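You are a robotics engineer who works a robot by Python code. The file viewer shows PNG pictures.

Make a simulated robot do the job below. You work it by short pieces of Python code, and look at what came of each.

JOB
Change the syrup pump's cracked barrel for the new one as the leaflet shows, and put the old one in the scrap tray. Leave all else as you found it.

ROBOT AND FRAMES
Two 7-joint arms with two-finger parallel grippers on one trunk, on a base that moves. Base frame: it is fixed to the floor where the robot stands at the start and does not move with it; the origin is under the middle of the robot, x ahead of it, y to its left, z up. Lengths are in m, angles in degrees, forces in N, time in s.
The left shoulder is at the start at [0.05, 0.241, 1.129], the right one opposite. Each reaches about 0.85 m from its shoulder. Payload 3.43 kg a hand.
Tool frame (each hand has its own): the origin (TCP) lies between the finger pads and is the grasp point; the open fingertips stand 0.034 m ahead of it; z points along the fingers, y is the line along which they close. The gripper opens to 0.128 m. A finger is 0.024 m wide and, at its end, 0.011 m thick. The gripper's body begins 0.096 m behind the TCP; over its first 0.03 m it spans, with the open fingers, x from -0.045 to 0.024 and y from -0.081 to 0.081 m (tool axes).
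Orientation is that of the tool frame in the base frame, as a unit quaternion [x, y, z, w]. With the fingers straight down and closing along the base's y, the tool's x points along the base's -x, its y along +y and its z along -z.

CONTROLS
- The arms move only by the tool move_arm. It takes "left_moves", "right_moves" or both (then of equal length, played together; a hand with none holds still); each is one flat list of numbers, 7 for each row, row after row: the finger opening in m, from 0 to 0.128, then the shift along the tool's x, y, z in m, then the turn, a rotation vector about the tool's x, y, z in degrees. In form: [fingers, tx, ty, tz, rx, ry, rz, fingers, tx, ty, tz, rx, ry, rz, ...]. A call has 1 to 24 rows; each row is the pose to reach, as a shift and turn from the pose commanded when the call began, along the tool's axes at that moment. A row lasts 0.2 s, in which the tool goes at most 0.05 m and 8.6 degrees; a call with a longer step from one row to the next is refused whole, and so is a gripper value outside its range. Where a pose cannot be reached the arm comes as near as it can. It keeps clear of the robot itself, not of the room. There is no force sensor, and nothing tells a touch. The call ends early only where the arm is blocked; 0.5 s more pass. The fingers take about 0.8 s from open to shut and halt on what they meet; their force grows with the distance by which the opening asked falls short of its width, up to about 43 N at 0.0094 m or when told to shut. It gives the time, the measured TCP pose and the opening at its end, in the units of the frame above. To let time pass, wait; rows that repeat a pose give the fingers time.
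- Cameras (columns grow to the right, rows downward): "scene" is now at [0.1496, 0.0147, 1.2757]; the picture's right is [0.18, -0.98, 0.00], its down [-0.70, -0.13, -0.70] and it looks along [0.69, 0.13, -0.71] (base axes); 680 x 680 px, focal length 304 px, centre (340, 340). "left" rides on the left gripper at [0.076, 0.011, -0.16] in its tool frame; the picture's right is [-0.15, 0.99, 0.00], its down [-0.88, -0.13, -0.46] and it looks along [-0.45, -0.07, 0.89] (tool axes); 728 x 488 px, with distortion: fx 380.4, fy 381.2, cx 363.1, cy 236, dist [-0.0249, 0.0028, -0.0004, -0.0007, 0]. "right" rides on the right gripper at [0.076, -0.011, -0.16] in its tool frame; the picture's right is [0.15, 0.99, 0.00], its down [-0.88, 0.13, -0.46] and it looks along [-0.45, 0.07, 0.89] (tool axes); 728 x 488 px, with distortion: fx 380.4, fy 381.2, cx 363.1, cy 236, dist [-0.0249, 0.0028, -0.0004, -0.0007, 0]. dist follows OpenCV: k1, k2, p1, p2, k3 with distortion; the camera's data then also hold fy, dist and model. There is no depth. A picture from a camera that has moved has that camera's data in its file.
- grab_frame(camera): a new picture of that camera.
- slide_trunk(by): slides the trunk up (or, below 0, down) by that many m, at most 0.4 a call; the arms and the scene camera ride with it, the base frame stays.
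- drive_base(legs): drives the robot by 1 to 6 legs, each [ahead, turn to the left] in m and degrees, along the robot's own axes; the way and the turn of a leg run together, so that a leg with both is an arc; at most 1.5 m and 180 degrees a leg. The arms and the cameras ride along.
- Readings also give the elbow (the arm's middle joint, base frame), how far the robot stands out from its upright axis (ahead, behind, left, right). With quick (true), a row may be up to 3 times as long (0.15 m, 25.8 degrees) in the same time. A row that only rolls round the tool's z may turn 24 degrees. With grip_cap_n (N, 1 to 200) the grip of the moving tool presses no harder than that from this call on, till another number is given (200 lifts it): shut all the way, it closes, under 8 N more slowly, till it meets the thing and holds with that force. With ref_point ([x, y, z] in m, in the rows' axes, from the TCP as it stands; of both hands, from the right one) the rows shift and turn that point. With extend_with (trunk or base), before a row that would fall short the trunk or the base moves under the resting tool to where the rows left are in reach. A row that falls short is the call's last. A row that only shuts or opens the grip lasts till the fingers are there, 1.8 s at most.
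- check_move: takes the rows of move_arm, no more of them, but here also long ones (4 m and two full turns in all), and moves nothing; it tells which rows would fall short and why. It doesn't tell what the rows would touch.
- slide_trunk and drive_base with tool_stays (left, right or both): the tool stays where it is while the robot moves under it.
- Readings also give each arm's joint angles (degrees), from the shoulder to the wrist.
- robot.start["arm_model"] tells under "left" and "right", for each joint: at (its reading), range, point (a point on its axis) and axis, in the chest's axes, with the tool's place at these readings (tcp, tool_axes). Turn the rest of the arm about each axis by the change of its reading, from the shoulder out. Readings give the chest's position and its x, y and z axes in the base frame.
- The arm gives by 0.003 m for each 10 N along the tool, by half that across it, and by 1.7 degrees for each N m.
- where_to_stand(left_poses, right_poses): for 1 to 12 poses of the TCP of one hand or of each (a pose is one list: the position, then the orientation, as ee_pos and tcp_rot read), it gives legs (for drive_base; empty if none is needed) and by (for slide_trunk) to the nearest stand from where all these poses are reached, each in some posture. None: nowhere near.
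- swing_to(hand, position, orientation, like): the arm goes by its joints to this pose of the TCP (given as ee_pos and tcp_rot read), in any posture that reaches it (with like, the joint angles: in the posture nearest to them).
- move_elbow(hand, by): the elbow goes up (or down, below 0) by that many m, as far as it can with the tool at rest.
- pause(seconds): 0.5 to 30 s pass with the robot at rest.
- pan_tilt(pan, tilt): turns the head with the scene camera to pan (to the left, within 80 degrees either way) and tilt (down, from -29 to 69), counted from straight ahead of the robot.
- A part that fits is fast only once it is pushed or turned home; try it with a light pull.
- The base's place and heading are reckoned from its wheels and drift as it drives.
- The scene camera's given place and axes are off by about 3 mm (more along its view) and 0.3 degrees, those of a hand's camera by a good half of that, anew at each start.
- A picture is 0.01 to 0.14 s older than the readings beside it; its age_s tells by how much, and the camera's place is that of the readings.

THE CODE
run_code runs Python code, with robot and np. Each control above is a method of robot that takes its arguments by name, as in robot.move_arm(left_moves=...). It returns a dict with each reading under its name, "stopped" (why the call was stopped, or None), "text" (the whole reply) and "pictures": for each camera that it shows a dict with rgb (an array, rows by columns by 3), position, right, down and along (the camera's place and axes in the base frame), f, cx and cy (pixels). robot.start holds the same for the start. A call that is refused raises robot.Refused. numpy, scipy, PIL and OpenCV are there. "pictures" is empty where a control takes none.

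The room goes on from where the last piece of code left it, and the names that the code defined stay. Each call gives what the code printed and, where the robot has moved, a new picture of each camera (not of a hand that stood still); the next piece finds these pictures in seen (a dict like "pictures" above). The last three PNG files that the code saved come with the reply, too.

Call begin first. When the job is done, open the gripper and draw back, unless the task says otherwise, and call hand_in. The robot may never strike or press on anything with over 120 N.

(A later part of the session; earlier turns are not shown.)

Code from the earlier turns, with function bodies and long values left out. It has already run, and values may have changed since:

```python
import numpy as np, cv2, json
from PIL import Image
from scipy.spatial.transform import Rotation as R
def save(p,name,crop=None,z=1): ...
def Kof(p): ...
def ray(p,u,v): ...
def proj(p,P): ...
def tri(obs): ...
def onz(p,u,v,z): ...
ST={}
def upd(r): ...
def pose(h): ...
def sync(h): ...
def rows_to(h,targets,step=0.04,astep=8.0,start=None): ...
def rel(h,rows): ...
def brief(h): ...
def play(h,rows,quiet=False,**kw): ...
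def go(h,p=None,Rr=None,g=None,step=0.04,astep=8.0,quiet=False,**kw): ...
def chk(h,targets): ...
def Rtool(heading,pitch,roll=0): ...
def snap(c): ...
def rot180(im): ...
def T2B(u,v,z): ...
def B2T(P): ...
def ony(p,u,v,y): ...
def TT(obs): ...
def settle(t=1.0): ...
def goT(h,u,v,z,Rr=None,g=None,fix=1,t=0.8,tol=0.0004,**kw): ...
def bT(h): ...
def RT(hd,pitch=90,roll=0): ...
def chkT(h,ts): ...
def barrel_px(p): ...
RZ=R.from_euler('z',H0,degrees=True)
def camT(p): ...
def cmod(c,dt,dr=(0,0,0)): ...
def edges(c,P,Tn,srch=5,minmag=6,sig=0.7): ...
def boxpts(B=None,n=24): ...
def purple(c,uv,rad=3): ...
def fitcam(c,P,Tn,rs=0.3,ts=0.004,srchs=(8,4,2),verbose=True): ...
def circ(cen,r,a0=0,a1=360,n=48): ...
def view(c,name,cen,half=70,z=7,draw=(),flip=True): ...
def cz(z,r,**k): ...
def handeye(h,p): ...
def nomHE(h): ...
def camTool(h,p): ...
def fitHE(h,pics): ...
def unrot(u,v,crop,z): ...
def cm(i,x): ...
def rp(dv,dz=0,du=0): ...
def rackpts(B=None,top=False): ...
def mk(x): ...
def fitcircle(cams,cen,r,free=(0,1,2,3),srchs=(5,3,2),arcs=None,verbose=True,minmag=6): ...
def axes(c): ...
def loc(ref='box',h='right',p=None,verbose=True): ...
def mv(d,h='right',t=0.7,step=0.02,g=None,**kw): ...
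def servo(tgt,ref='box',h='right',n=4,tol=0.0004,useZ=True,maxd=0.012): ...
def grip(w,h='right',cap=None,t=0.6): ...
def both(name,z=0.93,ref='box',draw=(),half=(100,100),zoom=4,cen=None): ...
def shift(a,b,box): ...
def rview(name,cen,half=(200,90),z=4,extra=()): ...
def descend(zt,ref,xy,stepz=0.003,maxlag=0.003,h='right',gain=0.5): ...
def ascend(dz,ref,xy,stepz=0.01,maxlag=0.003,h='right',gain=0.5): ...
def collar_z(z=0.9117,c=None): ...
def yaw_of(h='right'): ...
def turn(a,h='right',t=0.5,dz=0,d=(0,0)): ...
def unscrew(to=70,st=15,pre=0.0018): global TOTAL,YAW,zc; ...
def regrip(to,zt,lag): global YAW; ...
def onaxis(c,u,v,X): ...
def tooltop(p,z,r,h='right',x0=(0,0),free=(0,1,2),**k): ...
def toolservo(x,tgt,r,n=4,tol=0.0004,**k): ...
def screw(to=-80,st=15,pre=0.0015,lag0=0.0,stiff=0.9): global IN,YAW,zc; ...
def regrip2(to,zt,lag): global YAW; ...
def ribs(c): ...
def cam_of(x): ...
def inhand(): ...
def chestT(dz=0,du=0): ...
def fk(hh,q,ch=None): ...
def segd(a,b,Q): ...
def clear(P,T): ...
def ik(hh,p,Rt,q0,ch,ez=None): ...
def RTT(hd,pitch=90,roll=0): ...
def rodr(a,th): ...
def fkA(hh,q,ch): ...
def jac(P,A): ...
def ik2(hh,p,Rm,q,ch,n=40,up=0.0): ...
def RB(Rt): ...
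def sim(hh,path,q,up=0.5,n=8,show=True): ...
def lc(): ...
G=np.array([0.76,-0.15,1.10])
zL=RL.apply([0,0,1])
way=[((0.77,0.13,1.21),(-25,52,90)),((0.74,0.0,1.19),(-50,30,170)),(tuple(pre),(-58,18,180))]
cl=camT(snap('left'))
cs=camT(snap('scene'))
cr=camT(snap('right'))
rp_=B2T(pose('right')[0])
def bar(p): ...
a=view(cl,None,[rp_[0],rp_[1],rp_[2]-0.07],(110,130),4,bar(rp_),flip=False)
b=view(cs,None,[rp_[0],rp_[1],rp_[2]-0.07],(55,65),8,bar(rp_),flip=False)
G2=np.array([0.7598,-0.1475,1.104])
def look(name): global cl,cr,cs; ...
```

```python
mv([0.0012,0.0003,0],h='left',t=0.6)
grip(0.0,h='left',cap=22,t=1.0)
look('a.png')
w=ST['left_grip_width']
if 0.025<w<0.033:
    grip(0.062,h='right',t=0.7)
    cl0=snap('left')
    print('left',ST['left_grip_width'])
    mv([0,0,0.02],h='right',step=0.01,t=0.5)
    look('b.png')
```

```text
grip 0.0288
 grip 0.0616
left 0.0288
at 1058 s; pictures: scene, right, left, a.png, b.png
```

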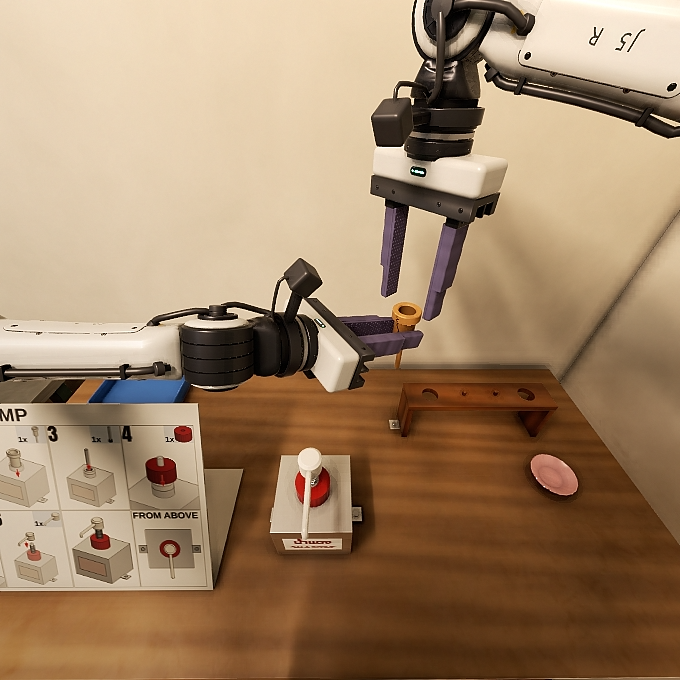

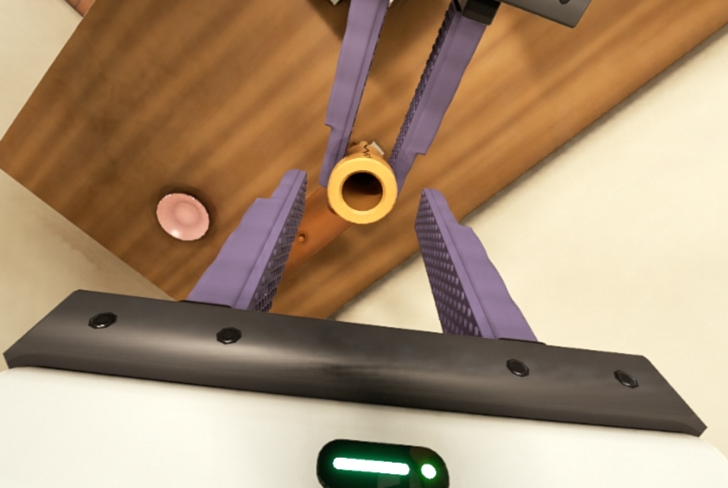

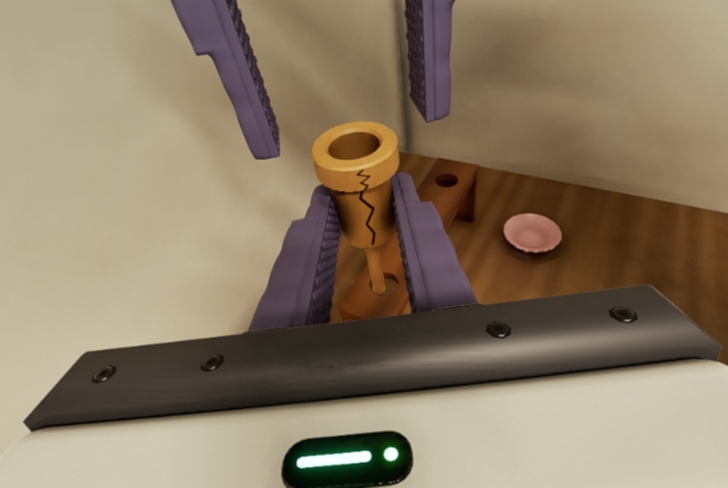

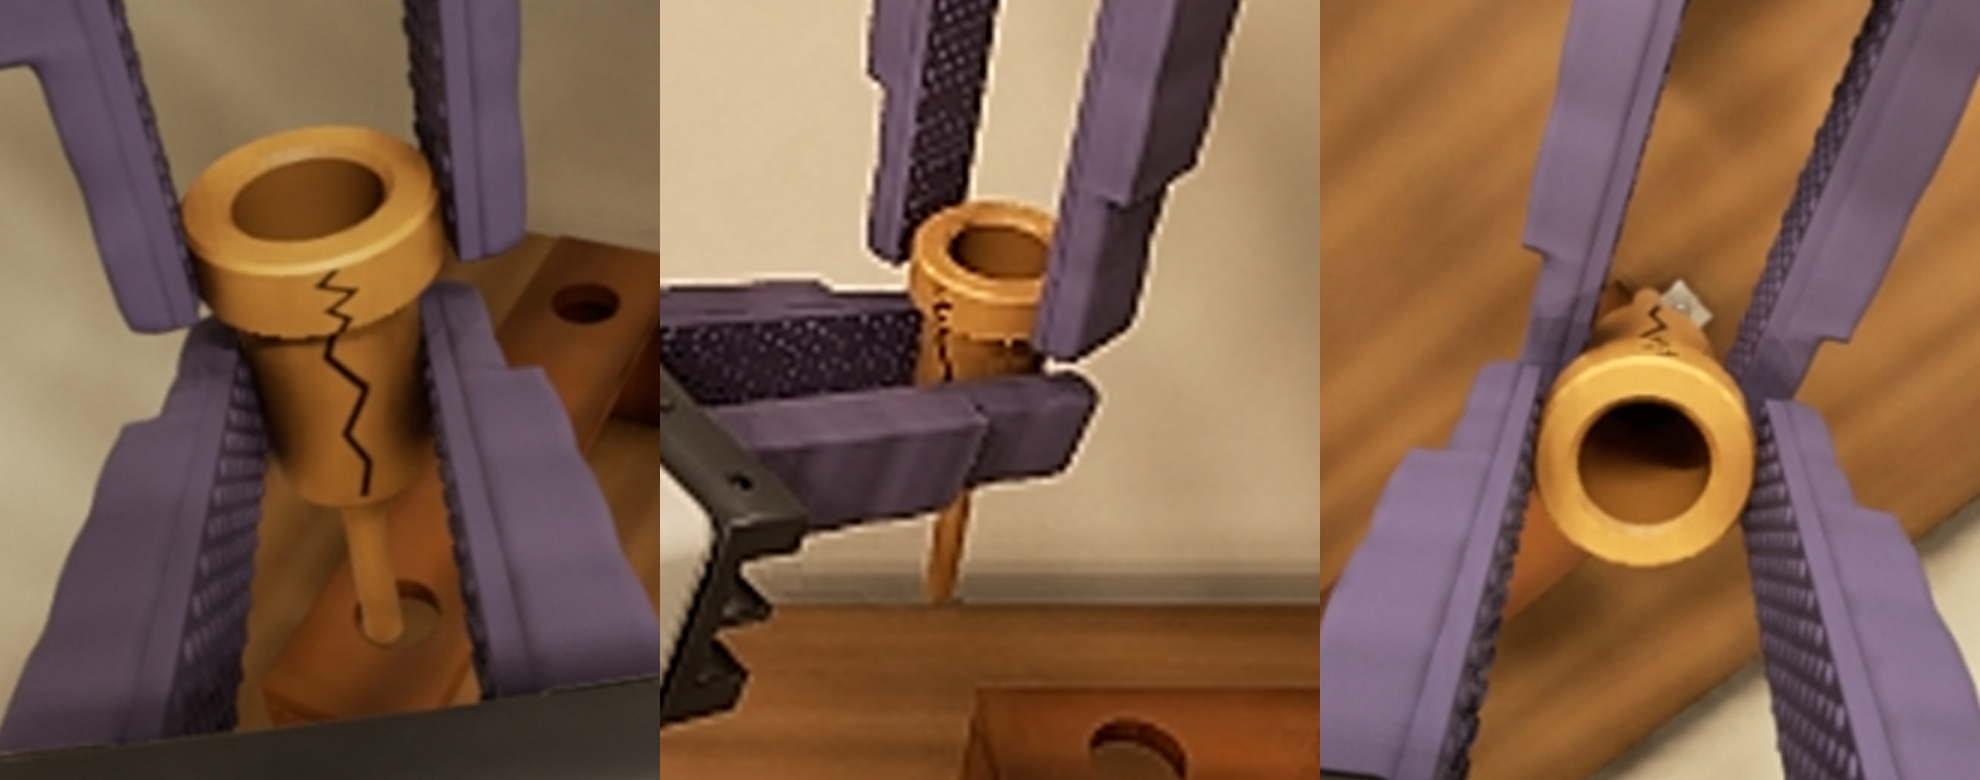

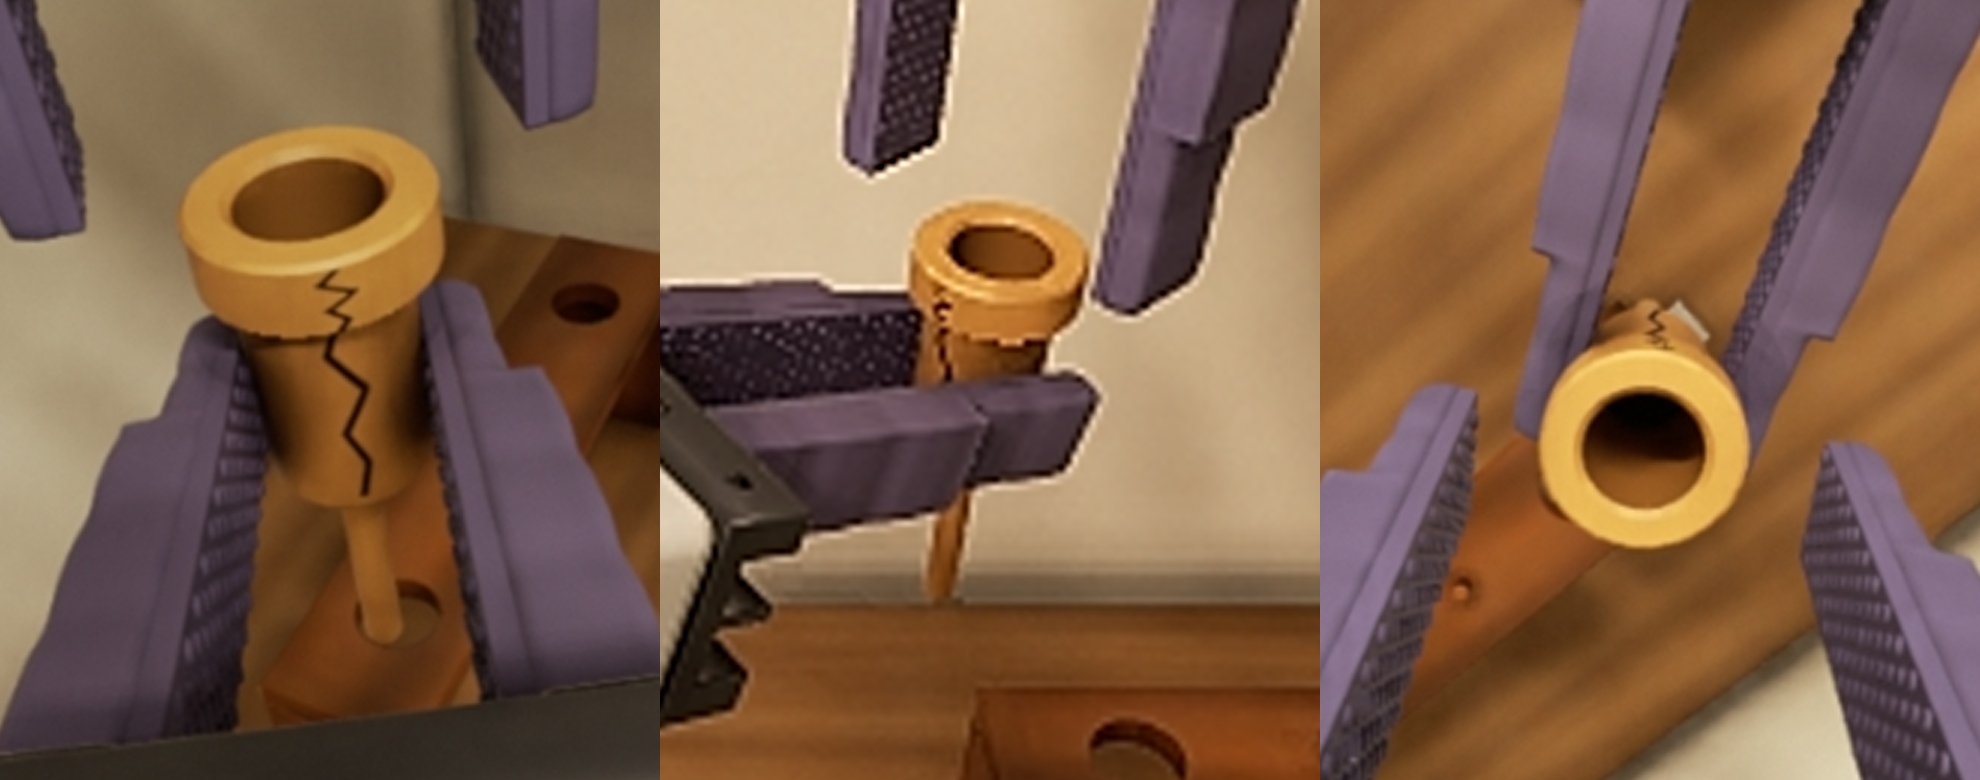

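```python
LB0=snap('left')
goT('right',0.76,-0.26,1.195,RT(-45),fix=0,t=0.5,step=0.02)
goT('right',0.68,-0.33,1.17,RT(-10),fix=0,t=0.5,step=0.03)
back=[((0.735,-0.09,1.17),(-58,20,180)),((0.75,0.0,1.21),(-50,30,170)),((0.77,0.13,1.22),(-25,52,90)),((0.78,0.24,1.20),(0,65,0)),((0.85,0.35,1.12),(50,72,0))]
for p,a in back:
    r=chkT('left',[(*p,RT(*a))])
    if 'every' not in r['text']: break
    rr=goT('left',*p,RT(*a),fix=0,t=0.5,step=0.025,astep=6);lc()
    if rr['stopped']:break
upd(robot.pan_tilt(pan=42,tilt=32))
print(shift(LB0['rgb'],snap('left')['rgb'],(320,128,392,240)))
```

```text
right T [ 0.7599 -0.2605  1.197 ] err mm [-0.1 -0.5  2. ] rot err [-0.18 -0.31  0.17] grip 0.0616 J [117.8, 34.7, -94.6, 79.1, -69.6, 105.3, -89.4] elb [ 0.54 -0.45  1.35] t 1060.4
right T [ 0.6799 -0.3282  1.1698] err mm [-0.1  1.8 -0.2] rot err [ 0.13 -0.1  -0.04] grip 0.0616 J [117.1, 55.0, -91.1, 102.4, -69.8, 106.8, -120.1] elb [ 0.48 -0.54  1.31] t 1062.3
every row is in reach
left T [ 0.7348 -0.0871  1.1716] err mm [-0.2  2.9  1.6] rot err [-0.19 -0.13  0.21] grip 0.0288 J [106.5, 44.0, -102.6, 125.1, 41.6, -24.3, -117.2] elb [0.55 0.39 1.28] t 1063.9
   clearance {'up': 0.275, 'fore': 0.216, 'wr': 0.205, 'cam': 0.278} chest z 1.2223
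every row is in reach
left T [7.476e-01 2.000e-04 1.211e+00] err mm [-2.4  0.2  1. ] rot err [-0.01  0.12  0.1 ] grip 0.0288 J [130.8, 51.9, -114.7, 123.9, 85.4, -28.5, -135.4] elb [0.48 0.42 1.35] t 1065.5
   clearance {'up': 0.364, 'fore': 0.29, 'wr': 0.222, 'cam': 0.315} chest z 1.2223
every row is in reach
left T [0.7686 0.1318 1.2216] err mm [-1.4  1.8  1.6] rot err [ 0.34 -0.01  0.12] grip 0.0288 J [139.2, 53.1, -114.1, 112.7, 101.4, -62.8, -55.6] elb [0.45 0.43 1.37] t 1069.9
   clearance {'up': 0.386, 'fore': 0.363, 'wr': 0.197, 'cam': 0.303} chest z 1.2223
every row is in reach
left T [0.7795 0.2402 1.2011] err mm [-0.5  0.2  1.1] rot err [ 0.19 -0.1  -0.36] grip 0.0288 J [141.1, 53.4, -121.3, 101.9, 103.1, -77.6, 43.0] elb [0.45 0.43 1.37] t 1074.5
   clearance {'up': 0.389, 'fore': 0.365, 'wr': 0.186, 'cam': 0.27} chest z 1.2237
every row is in reach
left T [0.8483 0.3519 1.1192] err mm [-1.7  1.9 -0.8] rot err [ 0.18 -0.29 -0.06] grip 0.0288 J [123.2, 44.5, -123.0, 73.8, 96.9, -83.4, 73.8] elb [0.52 0.39 1.34] t 1077.2
   clearance {'up': 0.337, 'fore': 0.301, 'wr': 0.186, 'cam': 0.223} chest z 1.2232
(array([-0.17, -0.33]), 0.74)
at 1079 s; pictures: scene, right, left
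```

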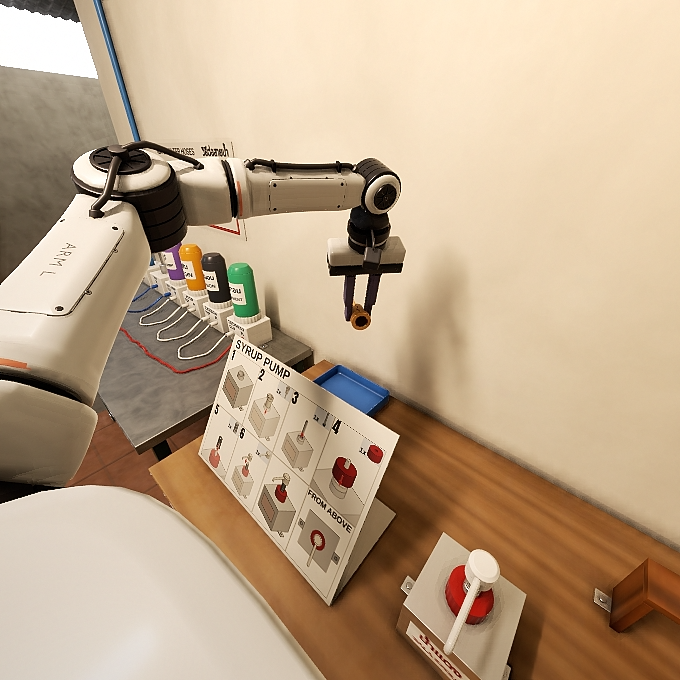

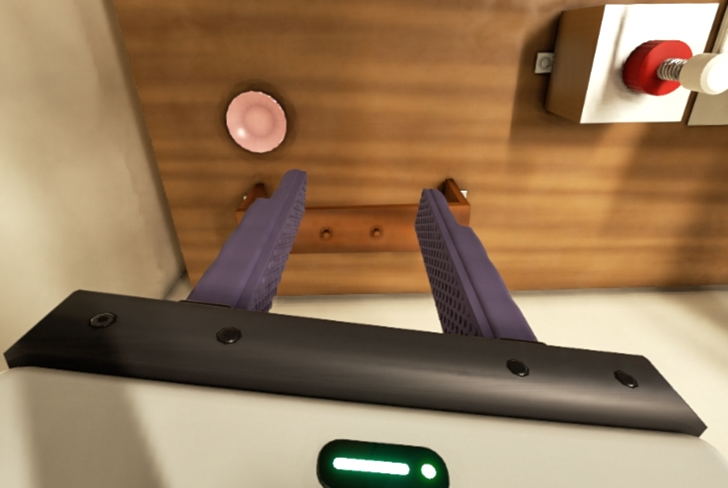

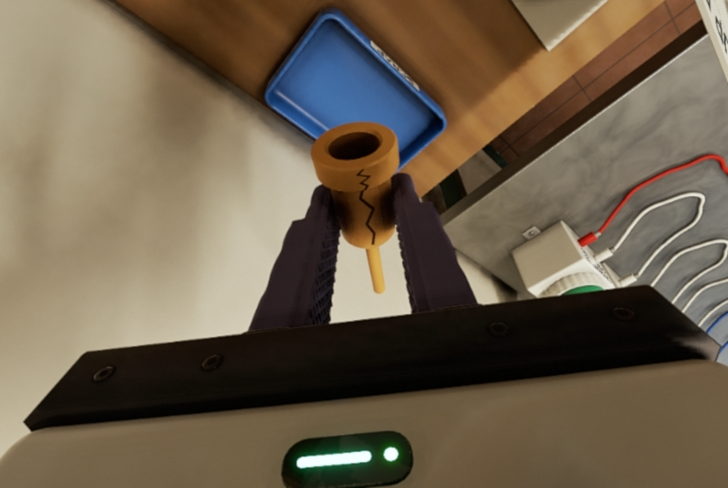

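```python
ch=chestT()
def trayR(psi,lean,pit=72):
    ax=np.array([np.cos(np.radians(psi)),np.sin(np.radians(psi)),0])
    return R.from_rotvec(ax*lean,degrees=True)*RTT(psi,pit)
for psi,lean,GG in [(58,0,(0.909,0.392)),(58,8,(0.909,0.392)),(58,-8,(0.909,0.392)),(52,-6,(0.909,0.39)),(52,0,(0.909,0.39)),(58,-12,(0.909,0.392))]:
    Rt=trayR(psi,lean);p=np.array([*GG,0.811])-0.021*Rt.apply([0,0,1])
    o=[]
    for up in (0,3):
        q,e,P,T=ik2('left',p,Rt.as_matrix(),[85,35,-120,45,95,-55,70],ch,up=up);o.append((np.round(q).tolist(),round(e,4),round(float(clear(P,T)['fore']),3)))
    print(psi,lean,np.round(p,3),np.round(P[5],3),o)
r=chkT('right',[(0.78,-0.12,1.12,RT(30,60)),(0.80,-0.08,1.08,RT(50,35))])
if 'every' in r['text']:
    goT('right',0.78,-0.12,1.12,RT(30,60),g=0.0,fix=0,t=0.5);goT('right',0.80,-0.08,1.08,RT(50,35),fix=0,t=0.6)
```

```text
58 0 [0.906 0.386 0.831] [0.867 0.324 1.056] [([82.0, 29.0, -120.0, 36.0, 96.0, -58.0, 71.0], np.float64(0.0), 0.09), ([88.0, 24.0, -144.0, 36.0, 119.0, -51.0, 68.0], np.float64(0.0017), 0.106)]
58 8 [0.908 0.385 0.831] [0.883 0.304 1.052] [([85.0, 29.0, -126.0, 41.0, 99.0, -58.0, -169.0], np.float64(0.4158), 0.095), ([83.0, 19.0, -144.0, 25.0, 123.0, -61.0, 63.0], np.float64(0.0204), 0.099)]
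58 -8 [0.903 0.388 0.831] [0.839 0.341 1.054] [([85.0, 37.0, -121.0, 49.0, 93.0, -49.0, 78.0], np.float64(0.0), 0.083), ([92.0, 31.0, -144.0, 49.0, 114.0, -40.0, 75.0], np.float64(0.0044), 0.101)]
52 -6 [0.903 0.386 0.831] [0.841 0.342 1.055] [([84.0, 37.0, -120.0, 48.0, 93.0, -49.0, 70.0], np.float64(0.0), 0.084), ([92.0, 31.0, -144.0, 48.0, 116.0, -40.0, 67.0], np.float64(0.0043), 0.102)]
52 0 [0.905 0.385 0.831] [0.861 0.327 1.056] [([83.0, 31.0, -120.0, 40.0, 95.0, -56.0, 67.0], np.float64(0.0), 0.089), ([89.0, 26.0, -144.0, 40.0, 118.0, -48.0, 64.0], np.float64(0.0023), 0.106)]
58 -12 [0.902 0.389 0.831] [0.825 0.35  1.052] [([85.0, 41.0, -121.0, 54.0, 91.0, -44.0, 81.0], np.float64(0.0), 0.077), ([94.0, 34.0, -144.0, 54.0, 111.0, -35.0, 78.0], np.float64(0.006), 0.095)]
every row is in reach
right T [ 0.7769 -0.119   1.1183] err mm [-3.1  1.  -1.7] rot err [ 0.08 -0.38  0.28] grip 0.0 J [106.3, 35.6, -91.4, 107.6, -95.9, 71.5, -135.5] elb [ 0.56 -0.46  1.3 ] t 1081.5
right T [ 0.7987 -0.0806  1.0795] err mm [-1.3 -0.6 -0.5] rot err [-0.05  0.13  0.05] grip 0.0 J [90.1, 44.9, -91.8, 112.8, -114.5, 37.1, -150.3] elb [ 0.54 -0.5   1.22] t 1083.3
at 1083 s; pictures: scene, right
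```

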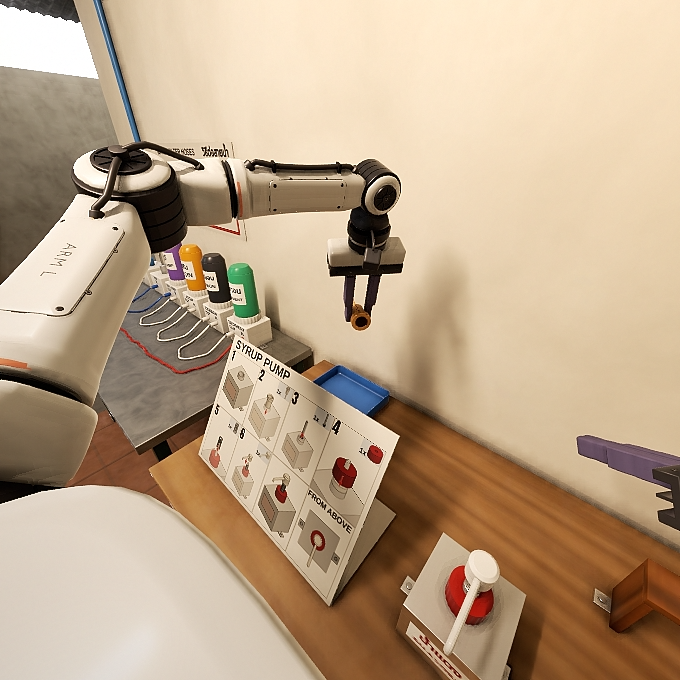

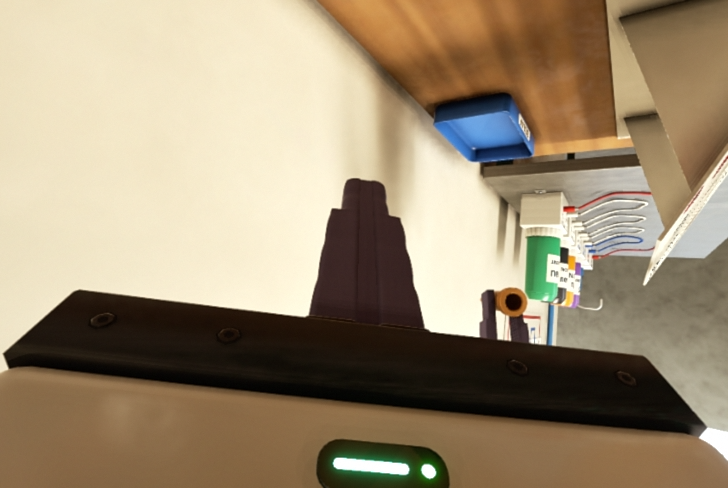

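```python
RF=RT(55,72)
def obs(name):
    global cl,cr
    cl=camT(snap('left'));cr=camT(snap('right'))
    a=view(cr,None,(570,220),(150,150),3.2);b=view(cl,None,(363,170),(240,170),2.82)
    hh=min(a.shape[0],b.shape[0]);Image.fromarray(np.hstack([a[:hh],b[:hh]])).save(name)
for u,v,z in [(0.885,0.375,1.03),(0.900,0.385,0.95),(0.905,0.386,0.91),(0.905,0.386,0.88)]:
    r=chkT('left',[(u,v,z,RF)])
    if 'every' not in r['text']: break
    rr=goT('left',u,v,z,RF,fix=0,t=0.6,step=0.02);c=lc()
    if c['fore']<0.10 or rr['stopped']: break
obs('a.png')
```

```text
every row is in reach
left T [0.883  0.3771 1.0291] err mm [-2.   2.1 -0.9] rot err [ 0.29  0.07 -0.04] grip 0.0288 J [109.5, 40.7, -122.5, 62.3, 94.5, -74.9, 74.6] elb [0.55 0.38 1.3 ] t 1085.3
   clearance {'up': 0.282, 'fore': 0.234, 'wr': 0.199, 'cam': 0.176} chest z 1.2247
every row is in reach
left T [0.8994 0.3865 0.9499] err mm [-0.6  1.5 -0.1] rot err [ 0.29  0.07 -0.04] grip 0.0288 J [98.4, 37.9, -120.7, 53.9, 93.0, -67.4, 72.5] elb [0.57 0.37 1.25] t 1087.3
   clearance {'up': 0.234, 'fore': 0.176, 'wr': 0.2, 'cam': 0.155} chest z 1.2247
every row is in reach
left T [0.9048 0.3859 0.9099] err mm [-0.2 -0.1 -0.1] rot err [ 0.29  0.07 -0.04] grip 0.0288 J [92.6, 35.5, -119.5, 48.9, 92.5, -64.0, 71.7] elb [0.58 0.36 1.23] t 1089.0
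   clearance {'up': 0.208, 'fore': 0.146, 'wr': 0.198, 'cam': 0.156} chest z 1.2247
every row is in reach
left T [0.9051 0.3869 0.8808] err mm [0.1 0.9 0.8] rot err [ 0.29  0.07 -0.04] grip 0.0288 J [88.7, 34.1, -118.6, 45.6, 92.2, -61.6, 71.0] elb [0.58 0.35 1.21] t 1090.4
   clearance {'up': 0.191, 'fore': 0.125, 'wr': 0.193, 'cam': 0.161} chest z 1.2247
at 1090 s; pictures: scene, left
```

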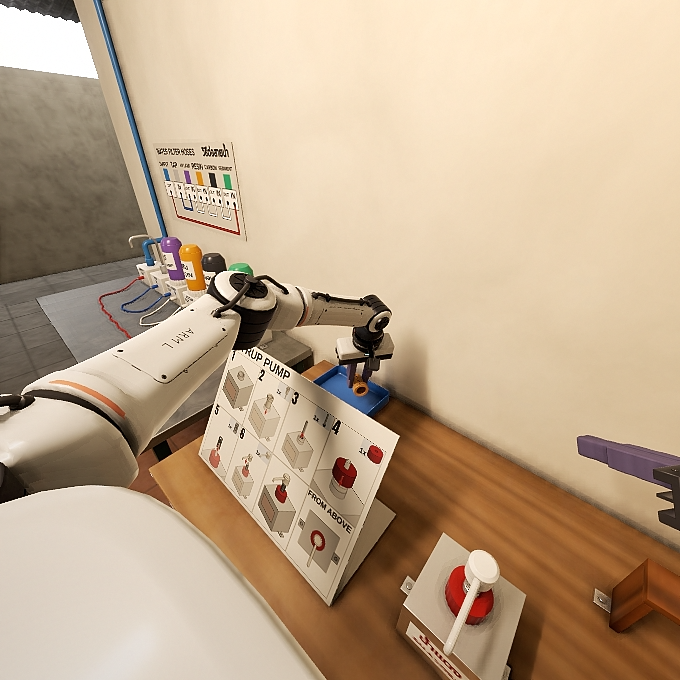

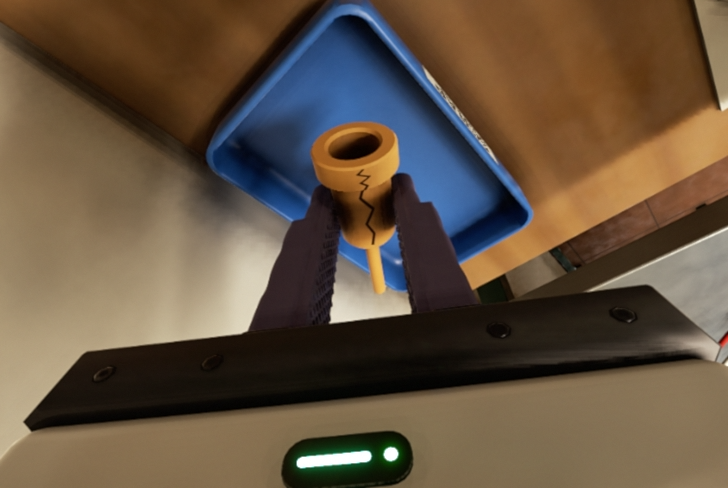

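```python
import os
print(os.getcwd(),os.listdir('.'))
p,Rm=pose('left');pT=B2T(p);RmT=RZ.inv()*Rm
Gp=pT+0.021*RmT.apply([0,0,1]);d=RmT.apply([-np.sin(np.radians(72)),0,np.cos(np.radians(72))]);print(Gp,d)
side=np.cross(d,[0,0,1])
def outline(G_):
    return np.array([G_-0.039*d+s*side for s in np.linspace(-0.0195,0.0195,7)]+[G_+t*d for t in np.linspace(-0.039,0.074,15)]+[G_+s*side+t*d for s in(-0.035,0.035) for t in(-0.012,0,0.012)])
Gl=Gp.copy();Gl[2]=0.815
cl=camT(snap('left'));cr=camT(snap('right'))
Image.fromarray(view(cl,None,(363,190),(240,190),3,[outline(Gp),outline(Gl)])).save('c1.png')
Image.fromarray(view(cr,None,(570,220),(150,150),4,[outline(Gp),outline(Gl)])).save('c2.png')
```

```text
/workdir/runs/start0 ['now.json', '.link', '.new', 'a.png', '.mark', 'c.png', '.shown', 'printed.txt', 'pics', 'b.png']
[0.90883979 0.39231582 0.86085801] [0.57411733 0.81876005 0.00461233]
at 1090 s; pictures: c1.png, c2.png
```

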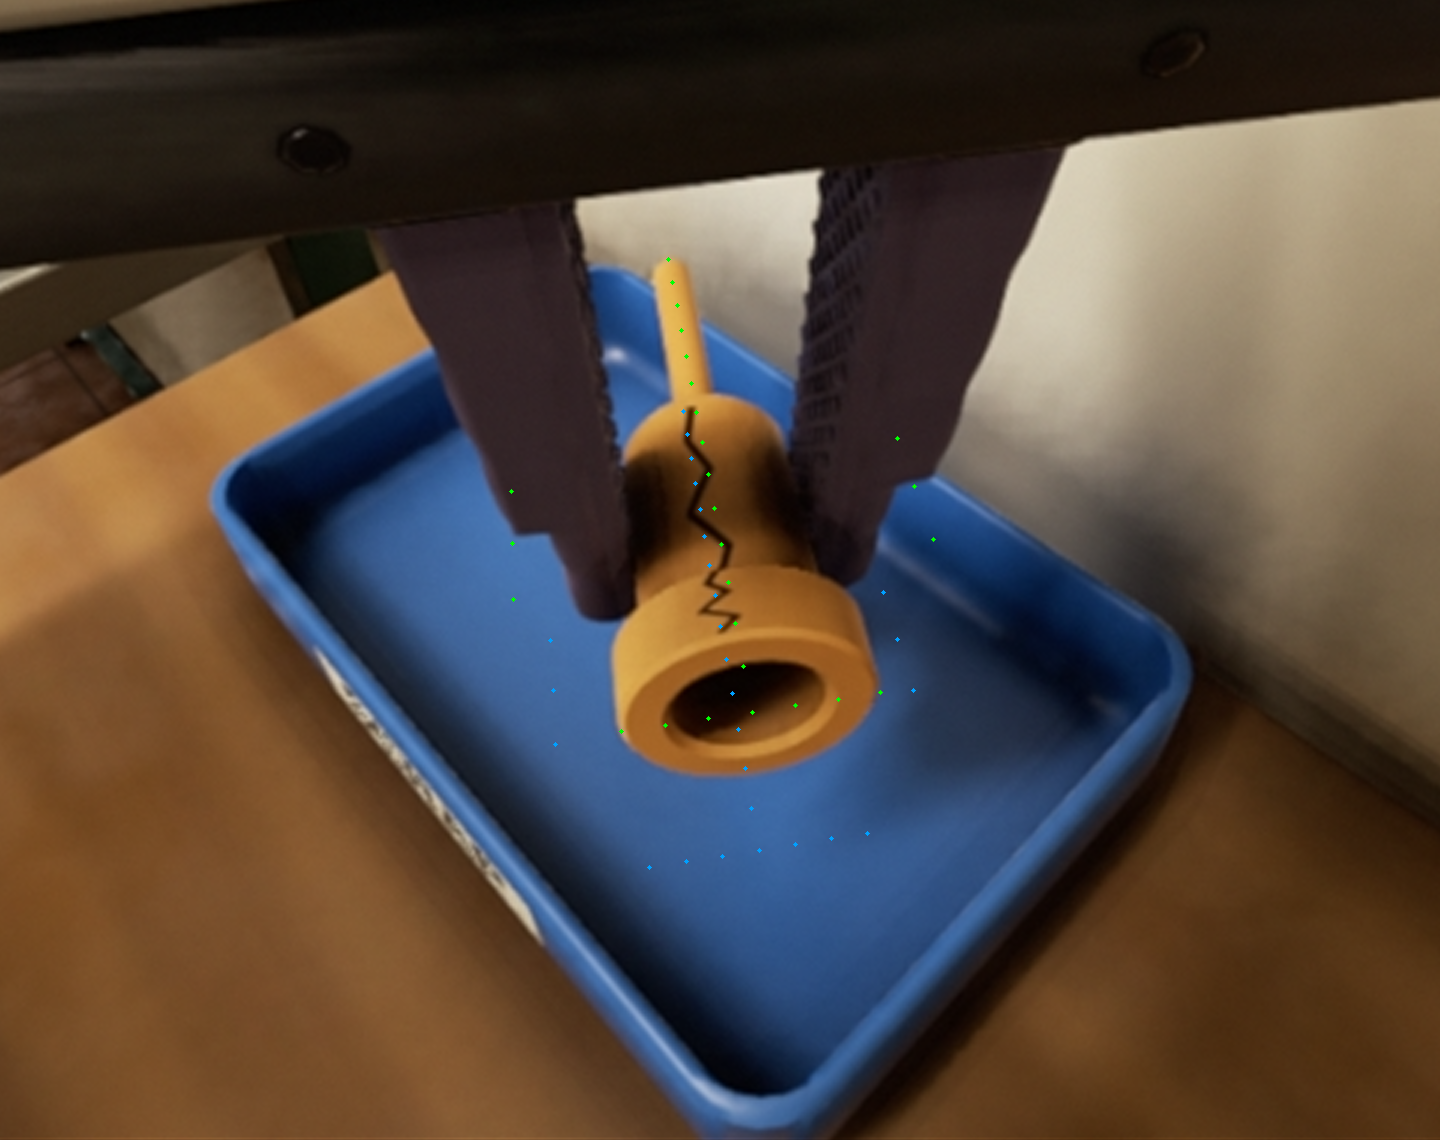

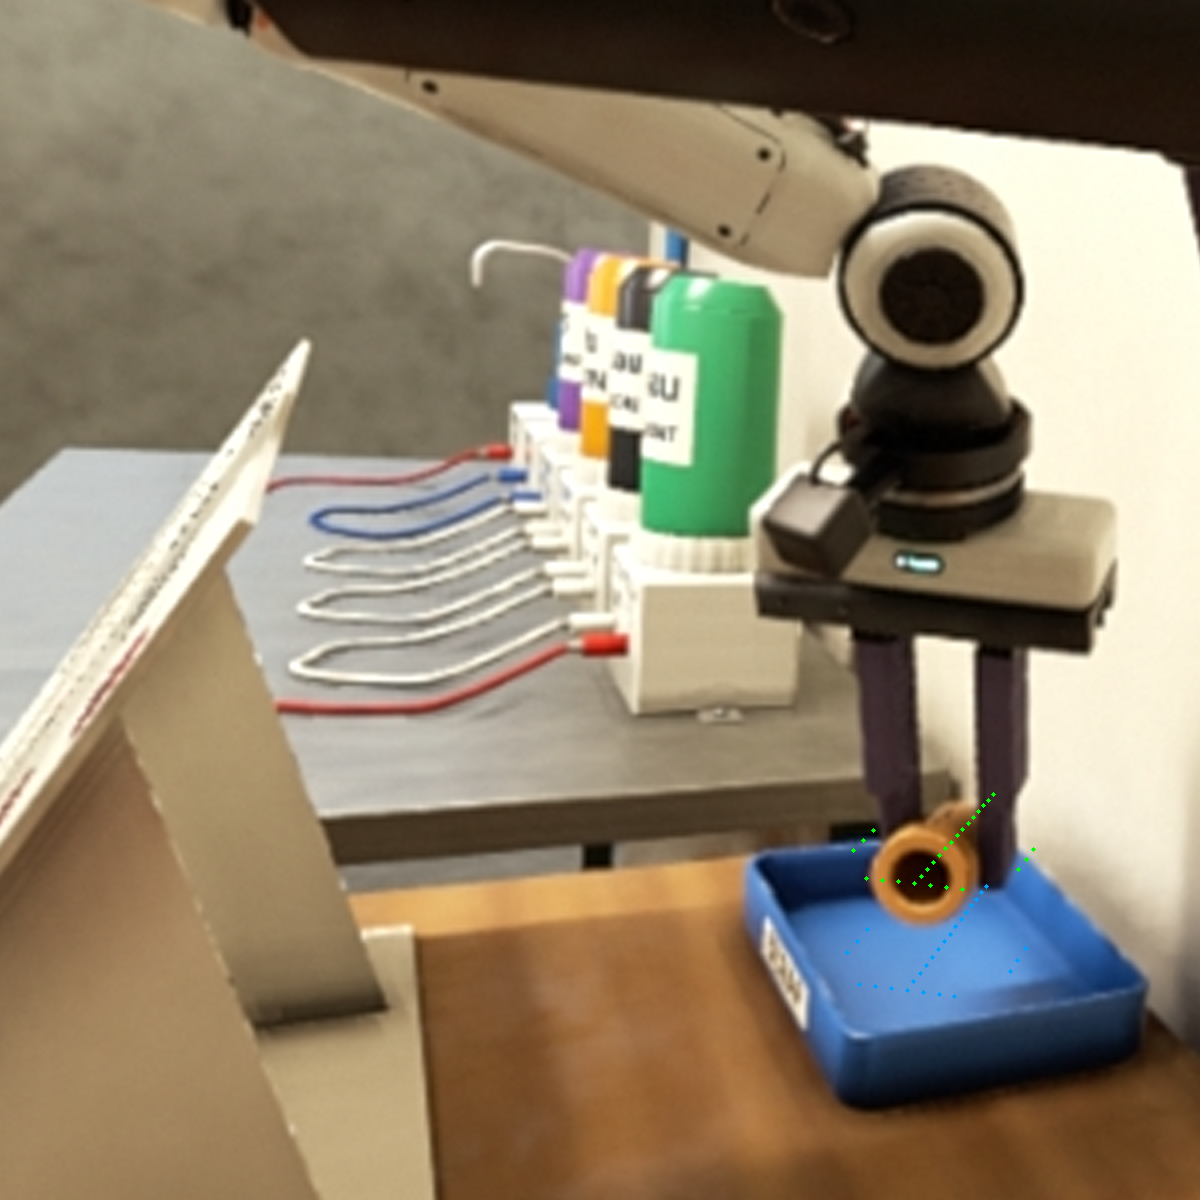

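```python
for z in (0.855,0.838,0.829):
    r=chkT('left',[(0.904,0.386,z,RF)])
    if 'every' not in r['text']: break
    rr=goT('left',0.904,0.386,z,RF,fix=0,t=0.7,step=0.008);c=lc()
    if c['fore']<0.075 or rr['stopped']: break
cl=camT(snap('left'));cr=camT(snap('right'))
print(shift(LB0['rgb'],cl['rgb'],(325,128,388,190)))
Image.fromarray(view(cl,None,(363,190),(240,190),3)).save('c1.png')
Image.fromarray(view(cr,None,(570,220),(150,150),4)).save('c2.png')
```

```text
every row is in reach
left T [0.904  0.3865 0.8529] err mm [-0.   0.5 -2.1] rot err [ 0.29  0.07 -0.04] grip 0.0288 J [85.4, 32.2, -120.0, 42.3, 93.8, -58.3, 70.4] elb [0.59 0.34 1.19] t 1092.3
   clearance {'up': 0.176, 'fore': 0.106, 'wr': 0.187, 'cam': 0.168} chest z 1.2263
every row is in reach
left T [0.9044 0.3856 0.8373] err mm [ 0.4 -0.4 -0.7] rot err [ 0.29  0.07 -0.04] grip 0.0288 J [83.1, 31.1, -119.4, 39.9, 93.7, -57.1, 69.8] elb [0.58 0.33 1.18] t 1094.0
   clearance {'up': 0.166, 'fore': 0.094, 'wr': 0.184, 'cam': 0.174} chest z 1.2263
every row is in reach
left T [0.9027 0.3868 0.8293] err mm [-1.3  0.8  0.3] rot err [ 0.29  0.07 -0.04] grip 0.0288 J [81.7, 30.5, -118.9, 38.3, 93.8, -56.4, 69.3] elb [0.59 0.33 1.17] t 1095.4
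   clearance {'up': 0.161, 'fore': 0.087, 'wr': 0.183, 'cam': 0.178} chest z 1.2263
(array([0.17, 1.17]), 0.62)
at 1095 s; pictures: scene, left, c1.png, c2.png
```

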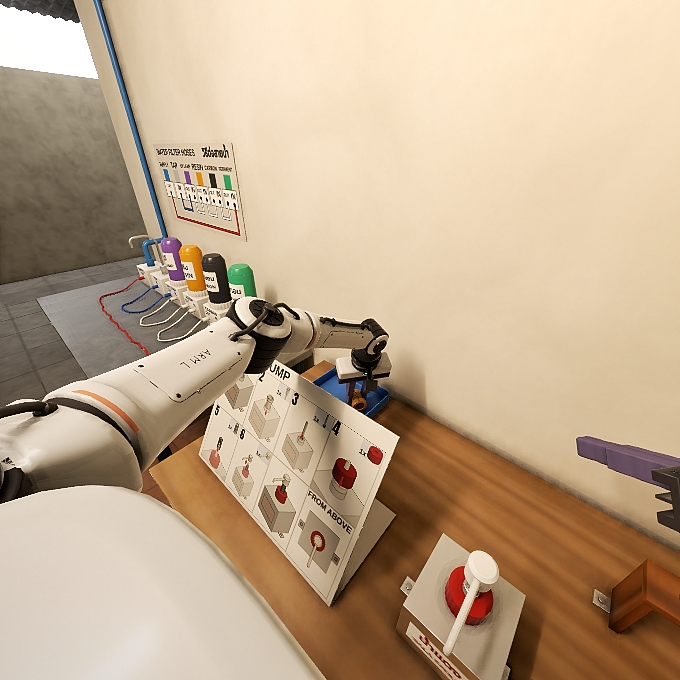

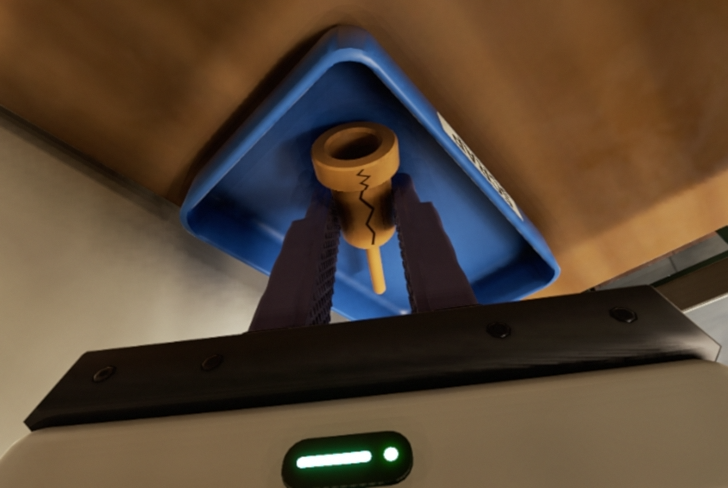

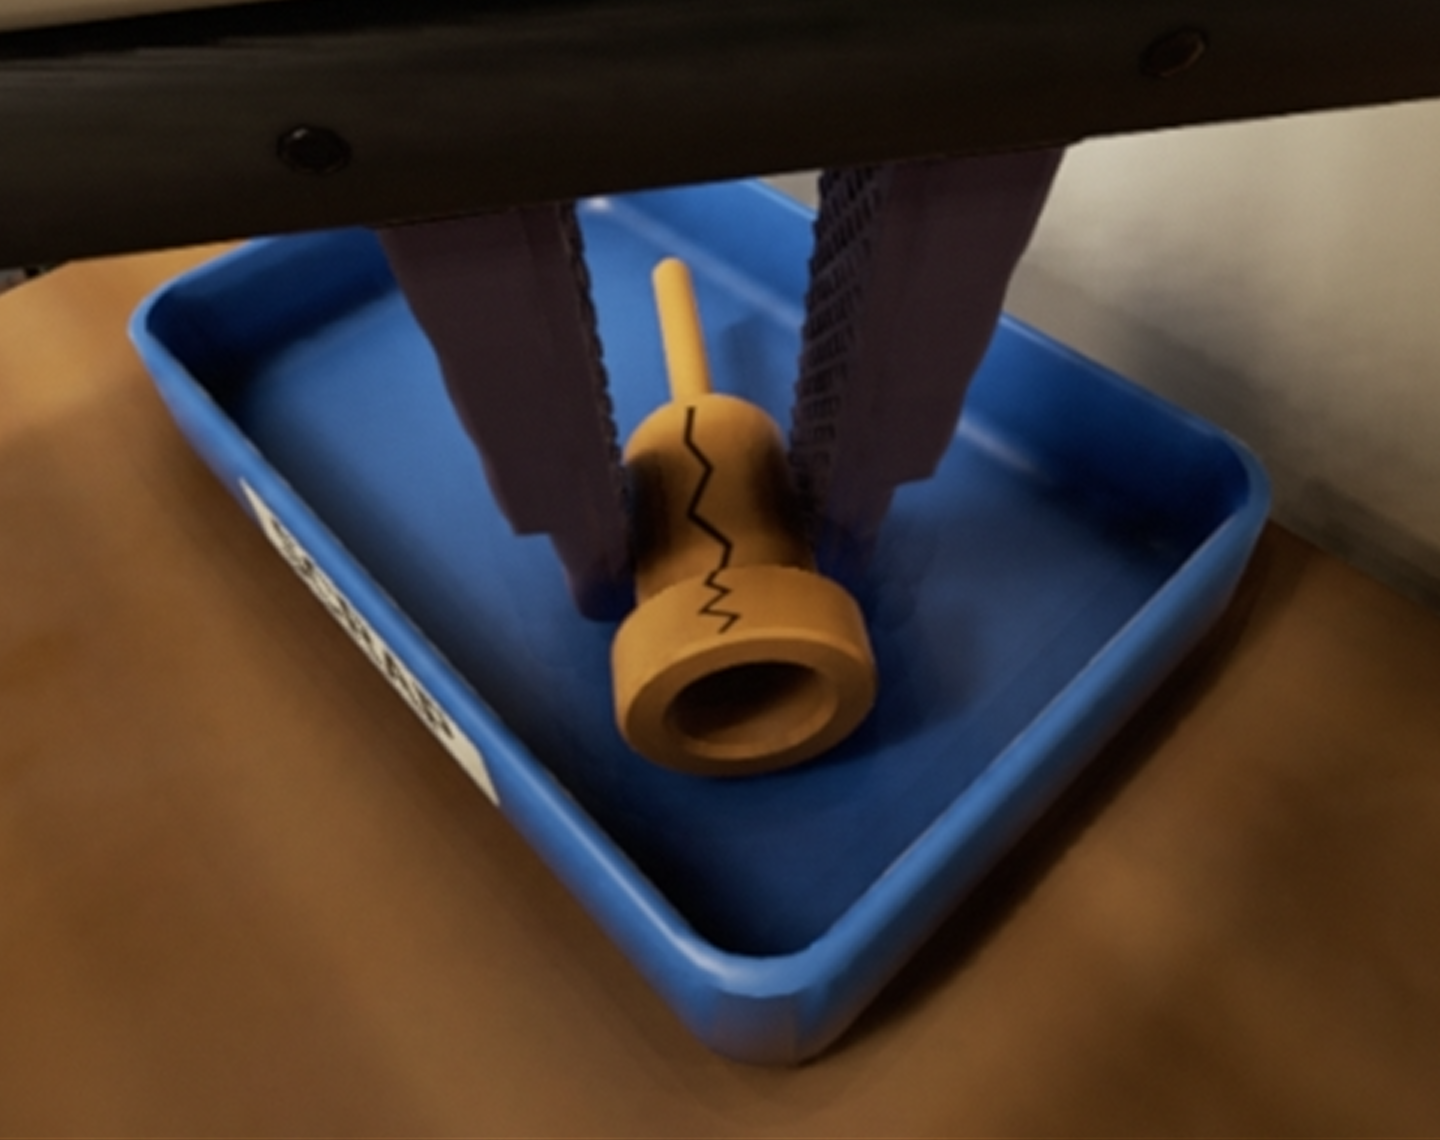

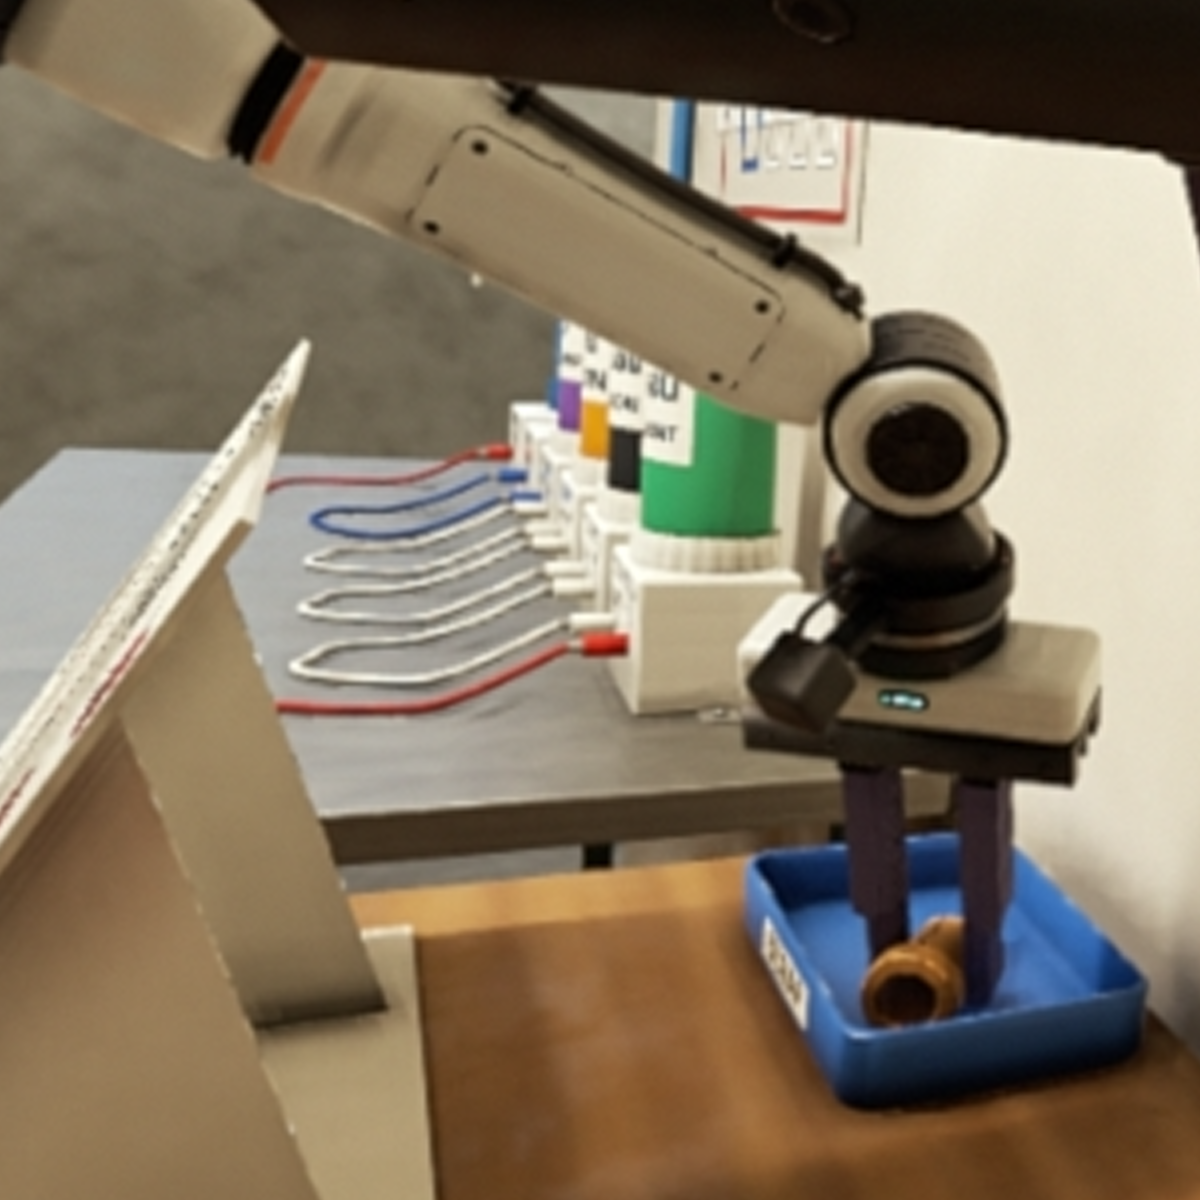

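```python
goT('left',0.904,0.386,0.8245,RF,fix=0,t=0.7,step=0.003);lc()
grip(0.043,h='left',t=1.0)
cl=camT(snap('left'));Image.fromarray(view(cl,None,(363,190),(240,190),2)).save('c1.png')
goT('left',0.902,0.384,0.87,RF,fix=0,t=0.5,step=0.012);lc()
goT('left',0.895,0.385,0.95,RF,g=0.06,fix=0,t=1.0,step=0.025);lc()
cr=camT(snap('right'));Image.fromarray(view(cr,None,(570,220),(150,150),3)).save('c2.png')
```

```text
left T [0.903  0.3865 0.8232] err mm [-1.   0.5 -1.3] rot err [ 0.13  0.09 -0.04] grip 0.0288 J [80.9, 29.8, -118.6, 37.1, 94.0, -56.2, 68.7] elb [0.59 0.33 1.17] t 1096.8
   clearance {'up': 0.157, 'fore': 0.084, 'wr': 0.183, 'cam': 0.18} chest z 1.2263
 grip 0.0431
left T [0.8993 0.3849 0.8695] err mm [-2.7  0.9 -0.5] rot err [ 0.29  0.07 -0.04] grip 0.0431 J [87.5, 34.6, -118.6, 47.1, 91.0, -60.4, 72.7] elb [0.58 0.35 1.21] t 1100.5
   clearance {'up': 0.188, 'fore': 0.116, 'wr': 0.185, 'cam': 0.158} chest z 1.2263
left T [0.8937 0.3853 0.9513] err mm [-1.3  0.3  1.3] rot err [ 0.29  0.07 -0.04] grip 0.0604 J [99.1, 39.0, -121.2, 56.6, 92.4, -67.3, 74.1] elb [0.56 0.37 1.26] t 1102.8
   clearance {'up': 0.239, 'fore': 0.176, 'wr': 0.194, 'cam': 0.149} chest z 1.2258
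at 1103 s; pictures: scene, left, c1.png, c2.png
```

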